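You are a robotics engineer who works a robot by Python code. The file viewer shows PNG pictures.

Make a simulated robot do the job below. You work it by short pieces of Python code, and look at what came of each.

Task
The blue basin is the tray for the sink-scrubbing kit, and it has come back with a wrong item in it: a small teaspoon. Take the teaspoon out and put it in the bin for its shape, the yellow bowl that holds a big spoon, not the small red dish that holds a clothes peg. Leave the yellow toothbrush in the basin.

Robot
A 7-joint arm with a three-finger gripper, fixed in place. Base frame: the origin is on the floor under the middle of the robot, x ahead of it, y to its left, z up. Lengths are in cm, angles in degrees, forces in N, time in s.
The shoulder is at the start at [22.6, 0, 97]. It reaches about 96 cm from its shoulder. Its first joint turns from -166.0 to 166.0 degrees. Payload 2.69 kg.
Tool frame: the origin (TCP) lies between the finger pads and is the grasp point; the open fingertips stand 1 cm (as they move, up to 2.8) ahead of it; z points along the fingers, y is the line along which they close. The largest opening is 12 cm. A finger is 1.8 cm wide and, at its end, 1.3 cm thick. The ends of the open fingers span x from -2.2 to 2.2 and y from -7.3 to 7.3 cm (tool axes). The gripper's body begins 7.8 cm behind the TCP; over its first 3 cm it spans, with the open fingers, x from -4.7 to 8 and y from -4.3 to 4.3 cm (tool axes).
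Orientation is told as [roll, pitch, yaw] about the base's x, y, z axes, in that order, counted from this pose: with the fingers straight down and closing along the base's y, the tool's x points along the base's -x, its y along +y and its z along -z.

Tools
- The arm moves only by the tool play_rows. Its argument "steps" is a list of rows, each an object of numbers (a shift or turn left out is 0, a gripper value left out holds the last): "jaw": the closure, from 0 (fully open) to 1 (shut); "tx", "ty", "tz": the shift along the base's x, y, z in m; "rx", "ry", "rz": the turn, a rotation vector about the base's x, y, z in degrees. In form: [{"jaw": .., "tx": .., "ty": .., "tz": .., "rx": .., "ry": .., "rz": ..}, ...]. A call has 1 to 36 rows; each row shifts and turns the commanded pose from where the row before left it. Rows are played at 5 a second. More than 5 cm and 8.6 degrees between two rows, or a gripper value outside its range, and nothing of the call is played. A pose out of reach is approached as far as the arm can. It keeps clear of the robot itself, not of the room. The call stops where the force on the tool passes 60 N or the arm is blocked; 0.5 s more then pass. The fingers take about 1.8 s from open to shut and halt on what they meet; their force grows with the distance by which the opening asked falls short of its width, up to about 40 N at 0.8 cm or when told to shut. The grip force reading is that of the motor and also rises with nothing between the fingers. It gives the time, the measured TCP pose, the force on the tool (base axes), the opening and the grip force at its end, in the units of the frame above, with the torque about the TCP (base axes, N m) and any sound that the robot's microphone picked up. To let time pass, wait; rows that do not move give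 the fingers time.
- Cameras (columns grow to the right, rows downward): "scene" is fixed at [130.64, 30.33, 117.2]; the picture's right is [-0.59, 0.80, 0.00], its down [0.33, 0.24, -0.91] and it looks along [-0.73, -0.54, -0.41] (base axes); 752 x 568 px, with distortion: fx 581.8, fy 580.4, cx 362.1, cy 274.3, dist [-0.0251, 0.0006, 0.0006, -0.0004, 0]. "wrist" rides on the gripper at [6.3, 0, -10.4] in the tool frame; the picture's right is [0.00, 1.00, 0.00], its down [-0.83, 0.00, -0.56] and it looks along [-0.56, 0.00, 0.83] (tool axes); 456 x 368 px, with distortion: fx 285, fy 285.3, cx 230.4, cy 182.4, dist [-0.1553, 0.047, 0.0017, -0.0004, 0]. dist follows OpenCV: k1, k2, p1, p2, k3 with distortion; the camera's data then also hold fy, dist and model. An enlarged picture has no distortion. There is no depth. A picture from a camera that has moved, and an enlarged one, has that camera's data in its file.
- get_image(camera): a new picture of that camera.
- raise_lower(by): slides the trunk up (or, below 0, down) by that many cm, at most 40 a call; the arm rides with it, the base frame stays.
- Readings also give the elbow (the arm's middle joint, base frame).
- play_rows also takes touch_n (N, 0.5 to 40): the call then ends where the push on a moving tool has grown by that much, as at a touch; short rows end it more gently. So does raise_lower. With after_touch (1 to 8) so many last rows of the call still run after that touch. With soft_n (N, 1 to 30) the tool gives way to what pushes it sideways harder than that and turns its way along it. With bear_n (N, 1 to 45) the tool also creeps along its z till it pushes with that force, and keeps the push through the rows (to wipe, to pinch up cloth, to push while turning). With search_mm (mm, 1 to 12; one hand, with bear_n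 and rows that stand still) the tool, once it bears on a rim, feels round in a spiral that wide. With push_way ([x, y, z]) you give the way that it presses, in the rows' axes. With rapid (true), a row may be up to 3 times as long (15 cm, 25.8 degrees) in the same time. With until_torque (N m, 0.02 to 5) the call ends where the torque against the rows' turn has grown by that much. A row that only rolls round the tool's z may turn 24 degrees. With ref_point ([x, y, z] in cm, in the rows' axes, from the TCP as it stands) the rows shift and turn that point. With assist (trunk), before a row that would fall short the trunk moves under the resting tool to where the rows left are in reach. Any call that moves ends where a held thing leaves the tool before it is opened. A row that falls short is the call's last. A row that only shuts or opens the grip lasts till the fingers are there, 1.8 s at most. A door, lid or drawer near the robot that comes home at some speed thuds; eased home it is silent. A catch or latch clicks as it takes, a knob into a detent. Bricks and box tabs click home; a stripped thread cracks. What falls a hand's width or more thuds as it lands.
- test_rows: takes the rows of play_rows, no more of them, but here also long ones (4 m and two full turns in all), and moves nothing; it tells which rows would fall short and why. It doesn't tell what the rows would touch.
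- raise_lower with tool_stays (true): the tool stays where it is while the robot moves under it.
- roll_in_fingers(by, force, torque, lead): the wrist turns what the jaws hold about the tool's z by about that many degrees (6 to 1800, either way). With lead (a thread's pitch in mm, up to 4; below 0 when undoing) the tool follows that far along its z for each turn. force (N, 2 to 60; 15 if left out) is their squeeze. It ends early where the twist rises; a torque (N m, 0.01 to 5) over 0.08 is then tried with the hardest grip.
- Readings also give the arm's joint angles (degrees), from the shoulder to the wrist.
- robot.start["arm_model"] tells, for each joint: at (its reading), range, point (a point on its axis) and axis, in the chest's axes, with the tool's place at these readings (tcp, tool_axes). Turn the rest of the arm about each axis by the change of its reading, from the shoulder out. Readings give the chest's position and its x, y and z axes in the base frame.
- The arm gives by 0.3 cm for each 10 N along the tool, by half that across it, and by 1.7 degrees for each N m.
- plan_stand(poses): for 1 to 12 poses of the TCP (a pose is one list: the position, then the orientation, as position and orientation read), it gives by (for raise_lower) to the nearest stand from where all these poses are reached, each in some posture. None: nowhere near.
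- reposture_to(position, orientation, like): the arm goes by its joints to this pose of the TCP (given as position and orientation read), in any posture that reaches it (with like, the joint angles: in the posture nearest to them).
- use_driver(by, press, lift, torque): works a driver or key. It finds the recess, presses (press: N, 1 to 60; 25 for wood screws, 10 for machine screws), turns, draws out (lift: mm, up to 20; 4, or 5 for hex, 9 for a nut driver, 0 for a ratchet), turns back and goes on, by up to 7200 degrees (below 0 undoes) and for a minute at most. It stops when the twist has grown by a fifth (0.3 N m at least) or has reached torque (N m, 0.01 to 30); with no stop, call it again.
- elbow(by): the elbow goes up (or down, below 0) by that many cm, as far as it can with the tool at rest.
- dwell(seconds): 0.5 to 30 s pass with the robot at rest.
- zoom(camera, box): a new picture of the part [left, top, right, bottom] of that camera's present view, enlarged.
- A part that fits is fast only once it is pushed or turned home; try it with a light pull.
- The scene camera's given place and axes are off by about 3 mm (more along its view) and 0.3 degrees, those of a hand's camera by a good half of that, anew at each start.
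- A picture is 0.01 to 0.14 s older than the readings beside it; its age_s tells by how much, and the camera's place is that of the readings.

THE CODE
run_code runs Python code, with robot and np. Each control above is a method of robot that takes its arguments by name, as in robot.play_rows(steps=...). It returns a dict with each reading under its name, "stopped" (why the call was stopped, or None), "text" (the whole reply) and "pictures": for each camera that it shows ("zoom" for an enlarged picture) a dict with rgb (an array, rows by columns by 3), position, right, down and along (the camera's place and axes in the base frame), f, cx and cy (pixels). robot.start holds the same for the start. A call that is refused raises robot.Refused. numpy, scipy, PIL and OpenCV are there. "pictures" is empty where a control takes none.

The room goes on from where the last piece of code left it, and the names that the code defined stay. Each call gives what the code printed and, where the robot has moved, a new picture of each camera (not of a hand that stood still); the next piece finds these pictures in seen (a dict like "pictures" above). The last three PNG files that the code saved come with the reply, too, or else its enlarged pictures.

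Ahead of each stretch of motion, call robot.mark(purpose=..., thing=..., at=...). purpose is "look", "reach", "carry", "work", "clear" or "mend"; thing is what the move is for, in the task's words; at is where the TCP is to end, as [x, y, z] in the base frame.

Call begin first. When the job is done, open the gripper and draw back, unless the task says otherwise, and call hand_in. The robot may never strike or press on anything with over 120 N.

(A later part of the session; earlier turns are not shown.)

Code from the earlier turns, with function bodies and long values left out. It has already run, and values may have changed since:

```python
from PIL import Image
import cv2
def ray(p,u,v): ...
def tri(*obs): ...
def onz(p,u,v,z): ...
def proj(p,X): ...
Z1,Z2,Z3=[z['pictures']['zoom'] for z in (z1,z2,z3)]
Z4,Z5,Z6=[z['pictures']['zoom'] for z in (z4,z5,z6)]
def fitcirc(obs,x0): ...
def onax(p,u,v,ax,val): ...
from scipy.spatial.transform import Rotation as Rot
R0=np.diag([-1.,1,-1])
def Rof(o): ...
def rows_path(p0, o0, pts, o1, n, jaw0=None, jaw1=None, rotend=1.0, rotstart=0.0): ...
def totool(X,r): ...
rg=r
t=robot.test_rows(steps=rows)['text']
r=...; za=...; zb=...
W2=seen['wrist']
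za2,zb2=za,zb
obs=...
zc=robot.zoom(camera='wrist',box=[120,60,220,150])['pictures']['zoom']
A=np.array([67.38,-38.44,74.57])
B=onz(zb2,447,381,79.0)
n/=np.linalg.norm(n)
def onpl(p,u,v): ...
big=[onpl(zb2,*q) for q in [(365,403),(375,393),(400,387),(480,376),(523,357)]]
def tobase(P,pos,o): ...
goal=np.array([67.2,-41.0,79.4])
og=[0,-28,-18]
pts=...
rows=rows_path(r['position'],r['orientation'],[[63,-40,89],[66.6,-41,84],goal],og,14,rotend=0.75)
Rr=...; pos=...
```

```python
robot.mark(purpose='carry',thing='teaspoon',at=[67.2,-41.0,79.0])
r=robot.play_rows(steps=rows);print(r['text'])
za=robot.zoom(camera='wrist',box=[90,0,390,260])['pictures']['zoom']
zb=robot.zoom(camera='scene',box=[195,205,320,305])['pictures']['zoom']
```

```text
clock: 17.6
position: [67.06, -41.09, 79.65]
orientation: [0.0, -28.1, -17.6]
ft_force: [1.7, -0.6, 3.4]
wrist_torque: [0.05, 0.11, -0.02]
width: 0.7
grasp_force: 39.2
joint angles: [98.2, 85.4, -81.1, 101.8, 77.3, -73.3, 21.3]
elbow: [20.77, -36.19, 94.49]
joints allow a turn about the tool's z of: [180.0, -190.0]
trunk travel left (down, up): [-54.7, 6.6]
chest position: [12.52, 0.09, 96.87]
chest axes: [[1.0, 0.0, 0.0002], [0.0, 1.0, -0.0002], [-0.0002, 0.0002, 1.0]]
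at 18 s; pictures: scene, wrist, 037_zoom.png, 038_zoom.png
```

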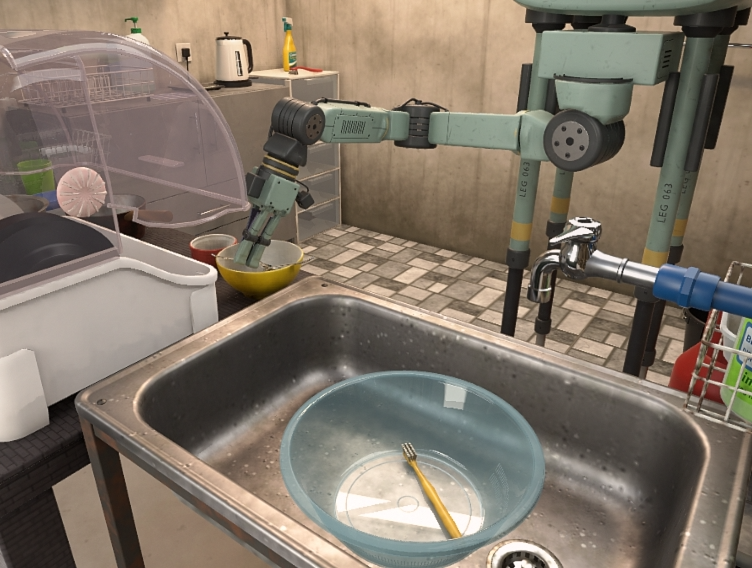

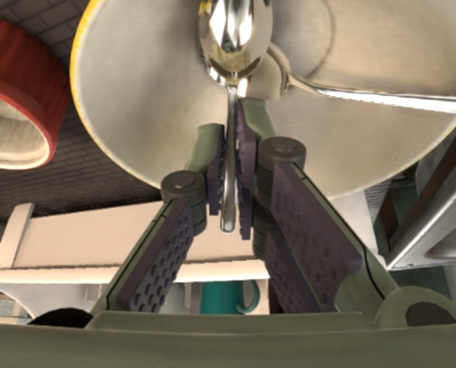

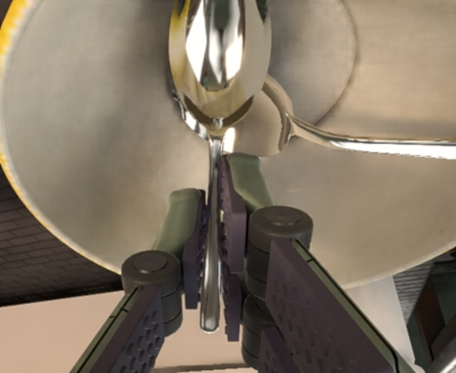

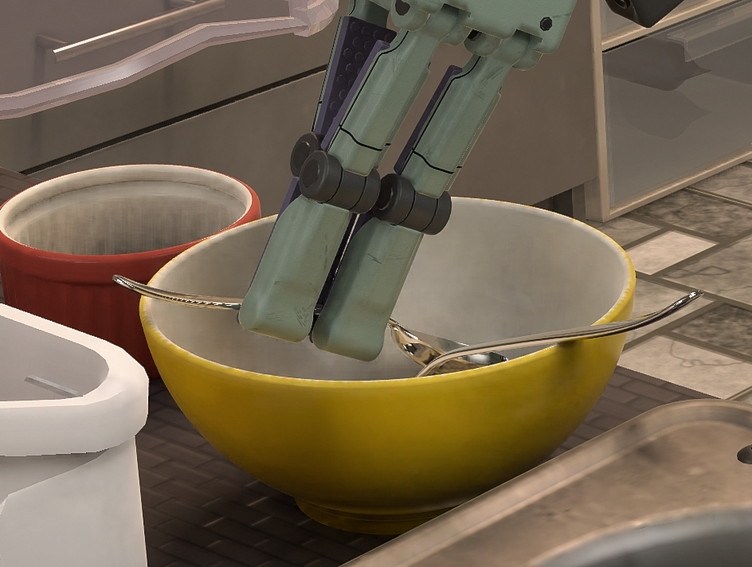

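```python
robot.mark(purpose='clear',thing='teaspoon',at=[56,-36,95])
r=robot.play_rows(steps=[dict(jaw=0.9),dict(jaw=0.83),dict()]);print(r['text'])
za=robot.zoom(camera='wrist',box=[90,0,390,260])['pictures']['zoom']
zb=robot.zoom(camera='scene',box=[195,205,320,305])['pictures']['zoom']
```

```text
clock: 19.2
position: [67.08, -41.09, 79.63]
orientation: [0.0, -28.1, -17.7]
ft_force: [0.3, 0.2, 0.1]
mean force: [0.15, 0.18, 0.13]
wrist_torque: [0.0, 0.0, 0.01]
width: 2.0
grasp_force: 0.0
joint angles: [98.1, 85.4, -81.1, 101.8, 77.2, -73.4, 21.4]
elbow: [21.31, -36.01, 94.57]
joints allow a turn about the tool's z of: [180.0, -190.0]
trunk travel left (down, up): [-54.5, 6.8]
chest position: [12.53, 0.08, 96.86]
chest axes: [[1.0, 0.0, 0.0], [0.0, 1.0, 0.0], [0.0, 0.0, 1.0]]
at 19 s; pictures: scene, wrist, 041_zoom.png, 042_zoom.png
```

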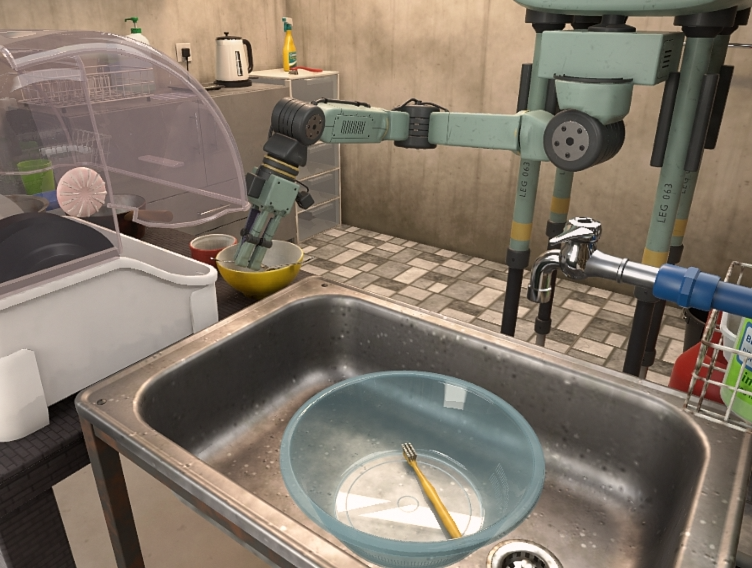

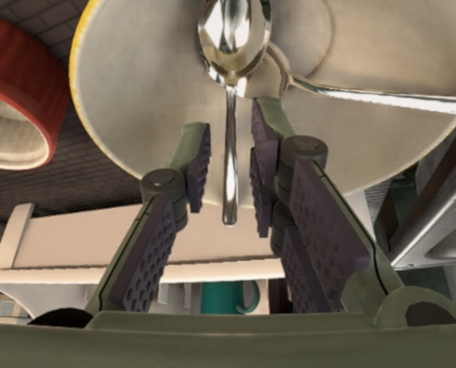

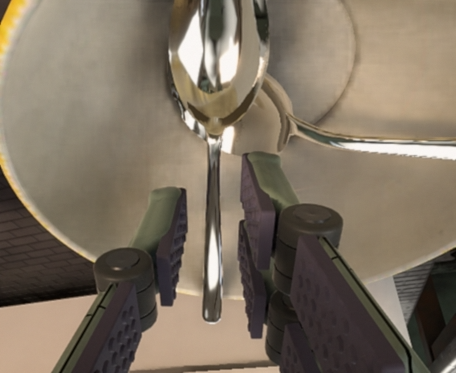

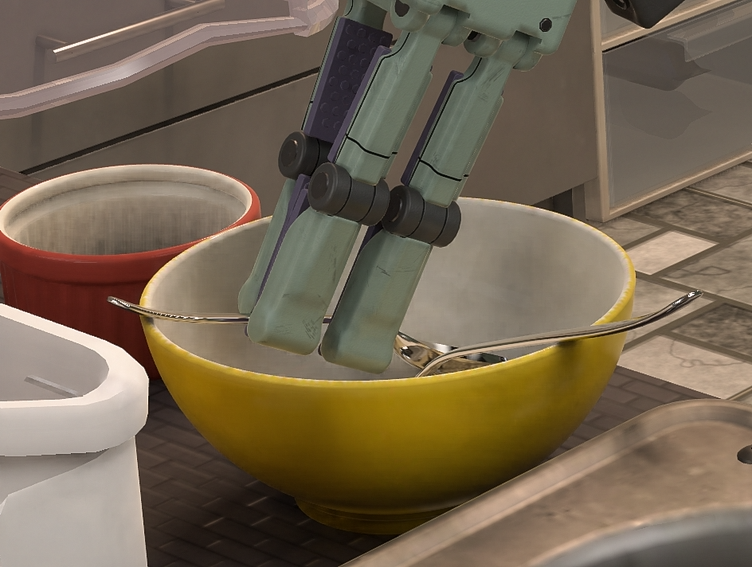

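```python
end=tobase([0,0,-20],r['position'],r['orientation']);print(end)
rows=rows_path(r['position'],r['orientation'],[end],r['orientation'],13)
for i,w in enumerate(rows):
    if i>=5: w['jaw']=float(max(0,0.83*(1-(i-4)/8)))
t=robot.test_rows(steps=rows)['text'];print(t)
if 'every row' in t:
    robot.mark(purpose='clear',thing='teaspoon',at=[float(v) for v in end])
    r=robot.play_rows(steps=rows);print(r['text'])
    za=robot.zoom(camera='wrist',box=[110,0,350,180])['pictures']['zoom']
    zb=robot.zoom(camera='scene',box=[170,200,330,320])['pictures']['zoom']
    zc=robot.zoom(camera='scene',box=[330,420,490,568])['pictures']['zoom']
```

```text
[ 58.11 -38.23  97.27]
every row is in reach
clock: 22.3
position: [58.2, -38.04, 97.1]
orientation: [0.0, -28.2, -17.8]
ft_force: [-0.3, 0.5, -0.2]
wrist_torque: [0.01, 0.02, 0.02]
width: 12.02
grasp_force: 0.0
joint angles: [107.9, 97.0, -62.6, 108.7, 95.6, -87.1, 21.8]
elbow: [14.69, -34.45, 102.89]
joints allow a turn about the tool's z of: [150.0, -190.0]
trunk travel left (down, up): [-54.5, 6.8]
chest position: [12.52, 0.04, 96.65]
chest axes: [[1.0, 0.0, 0.0], [0.0, 1.0, 0.0], [0.0, 0.0, 1.0]]
at 22 s; pictures: scene, wrist, 046_zoom.png, 047_zoom.png, 048_zoom.png
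```

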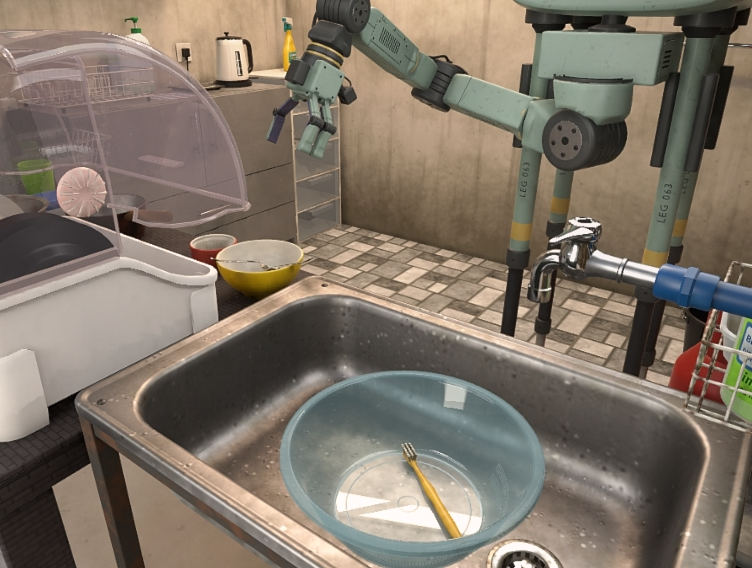

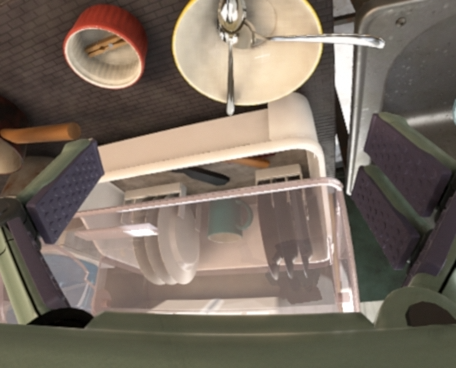

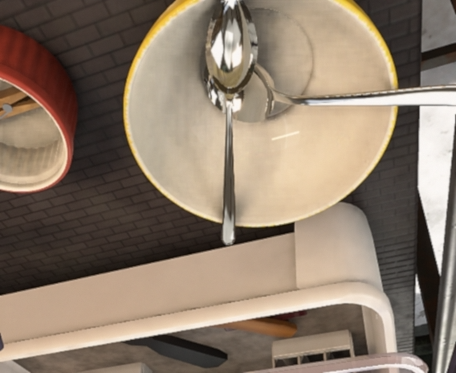

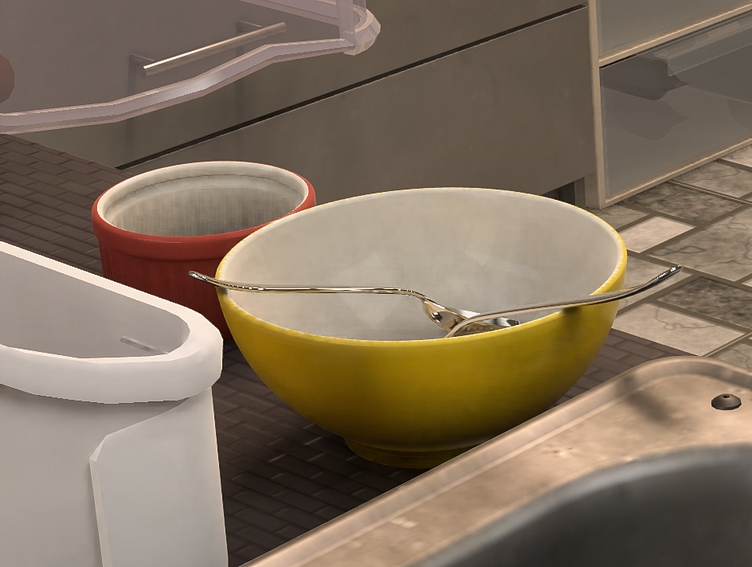

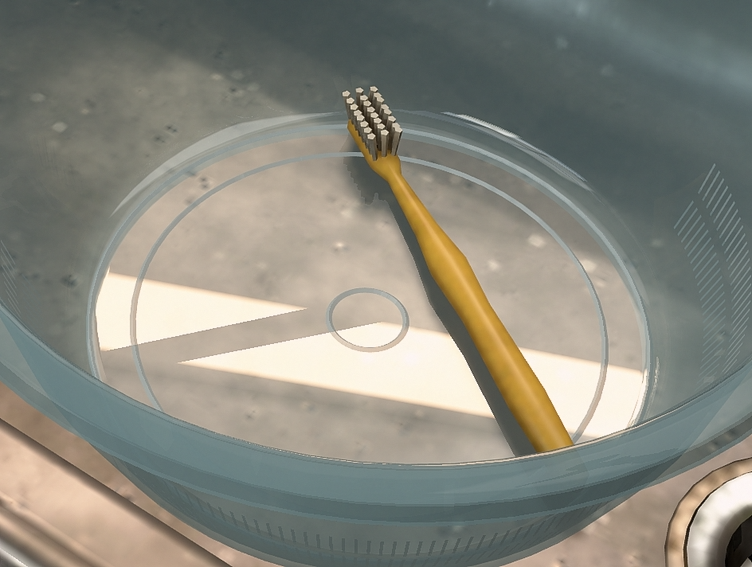

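Request:
hand_in()

```text
Handed in.
```

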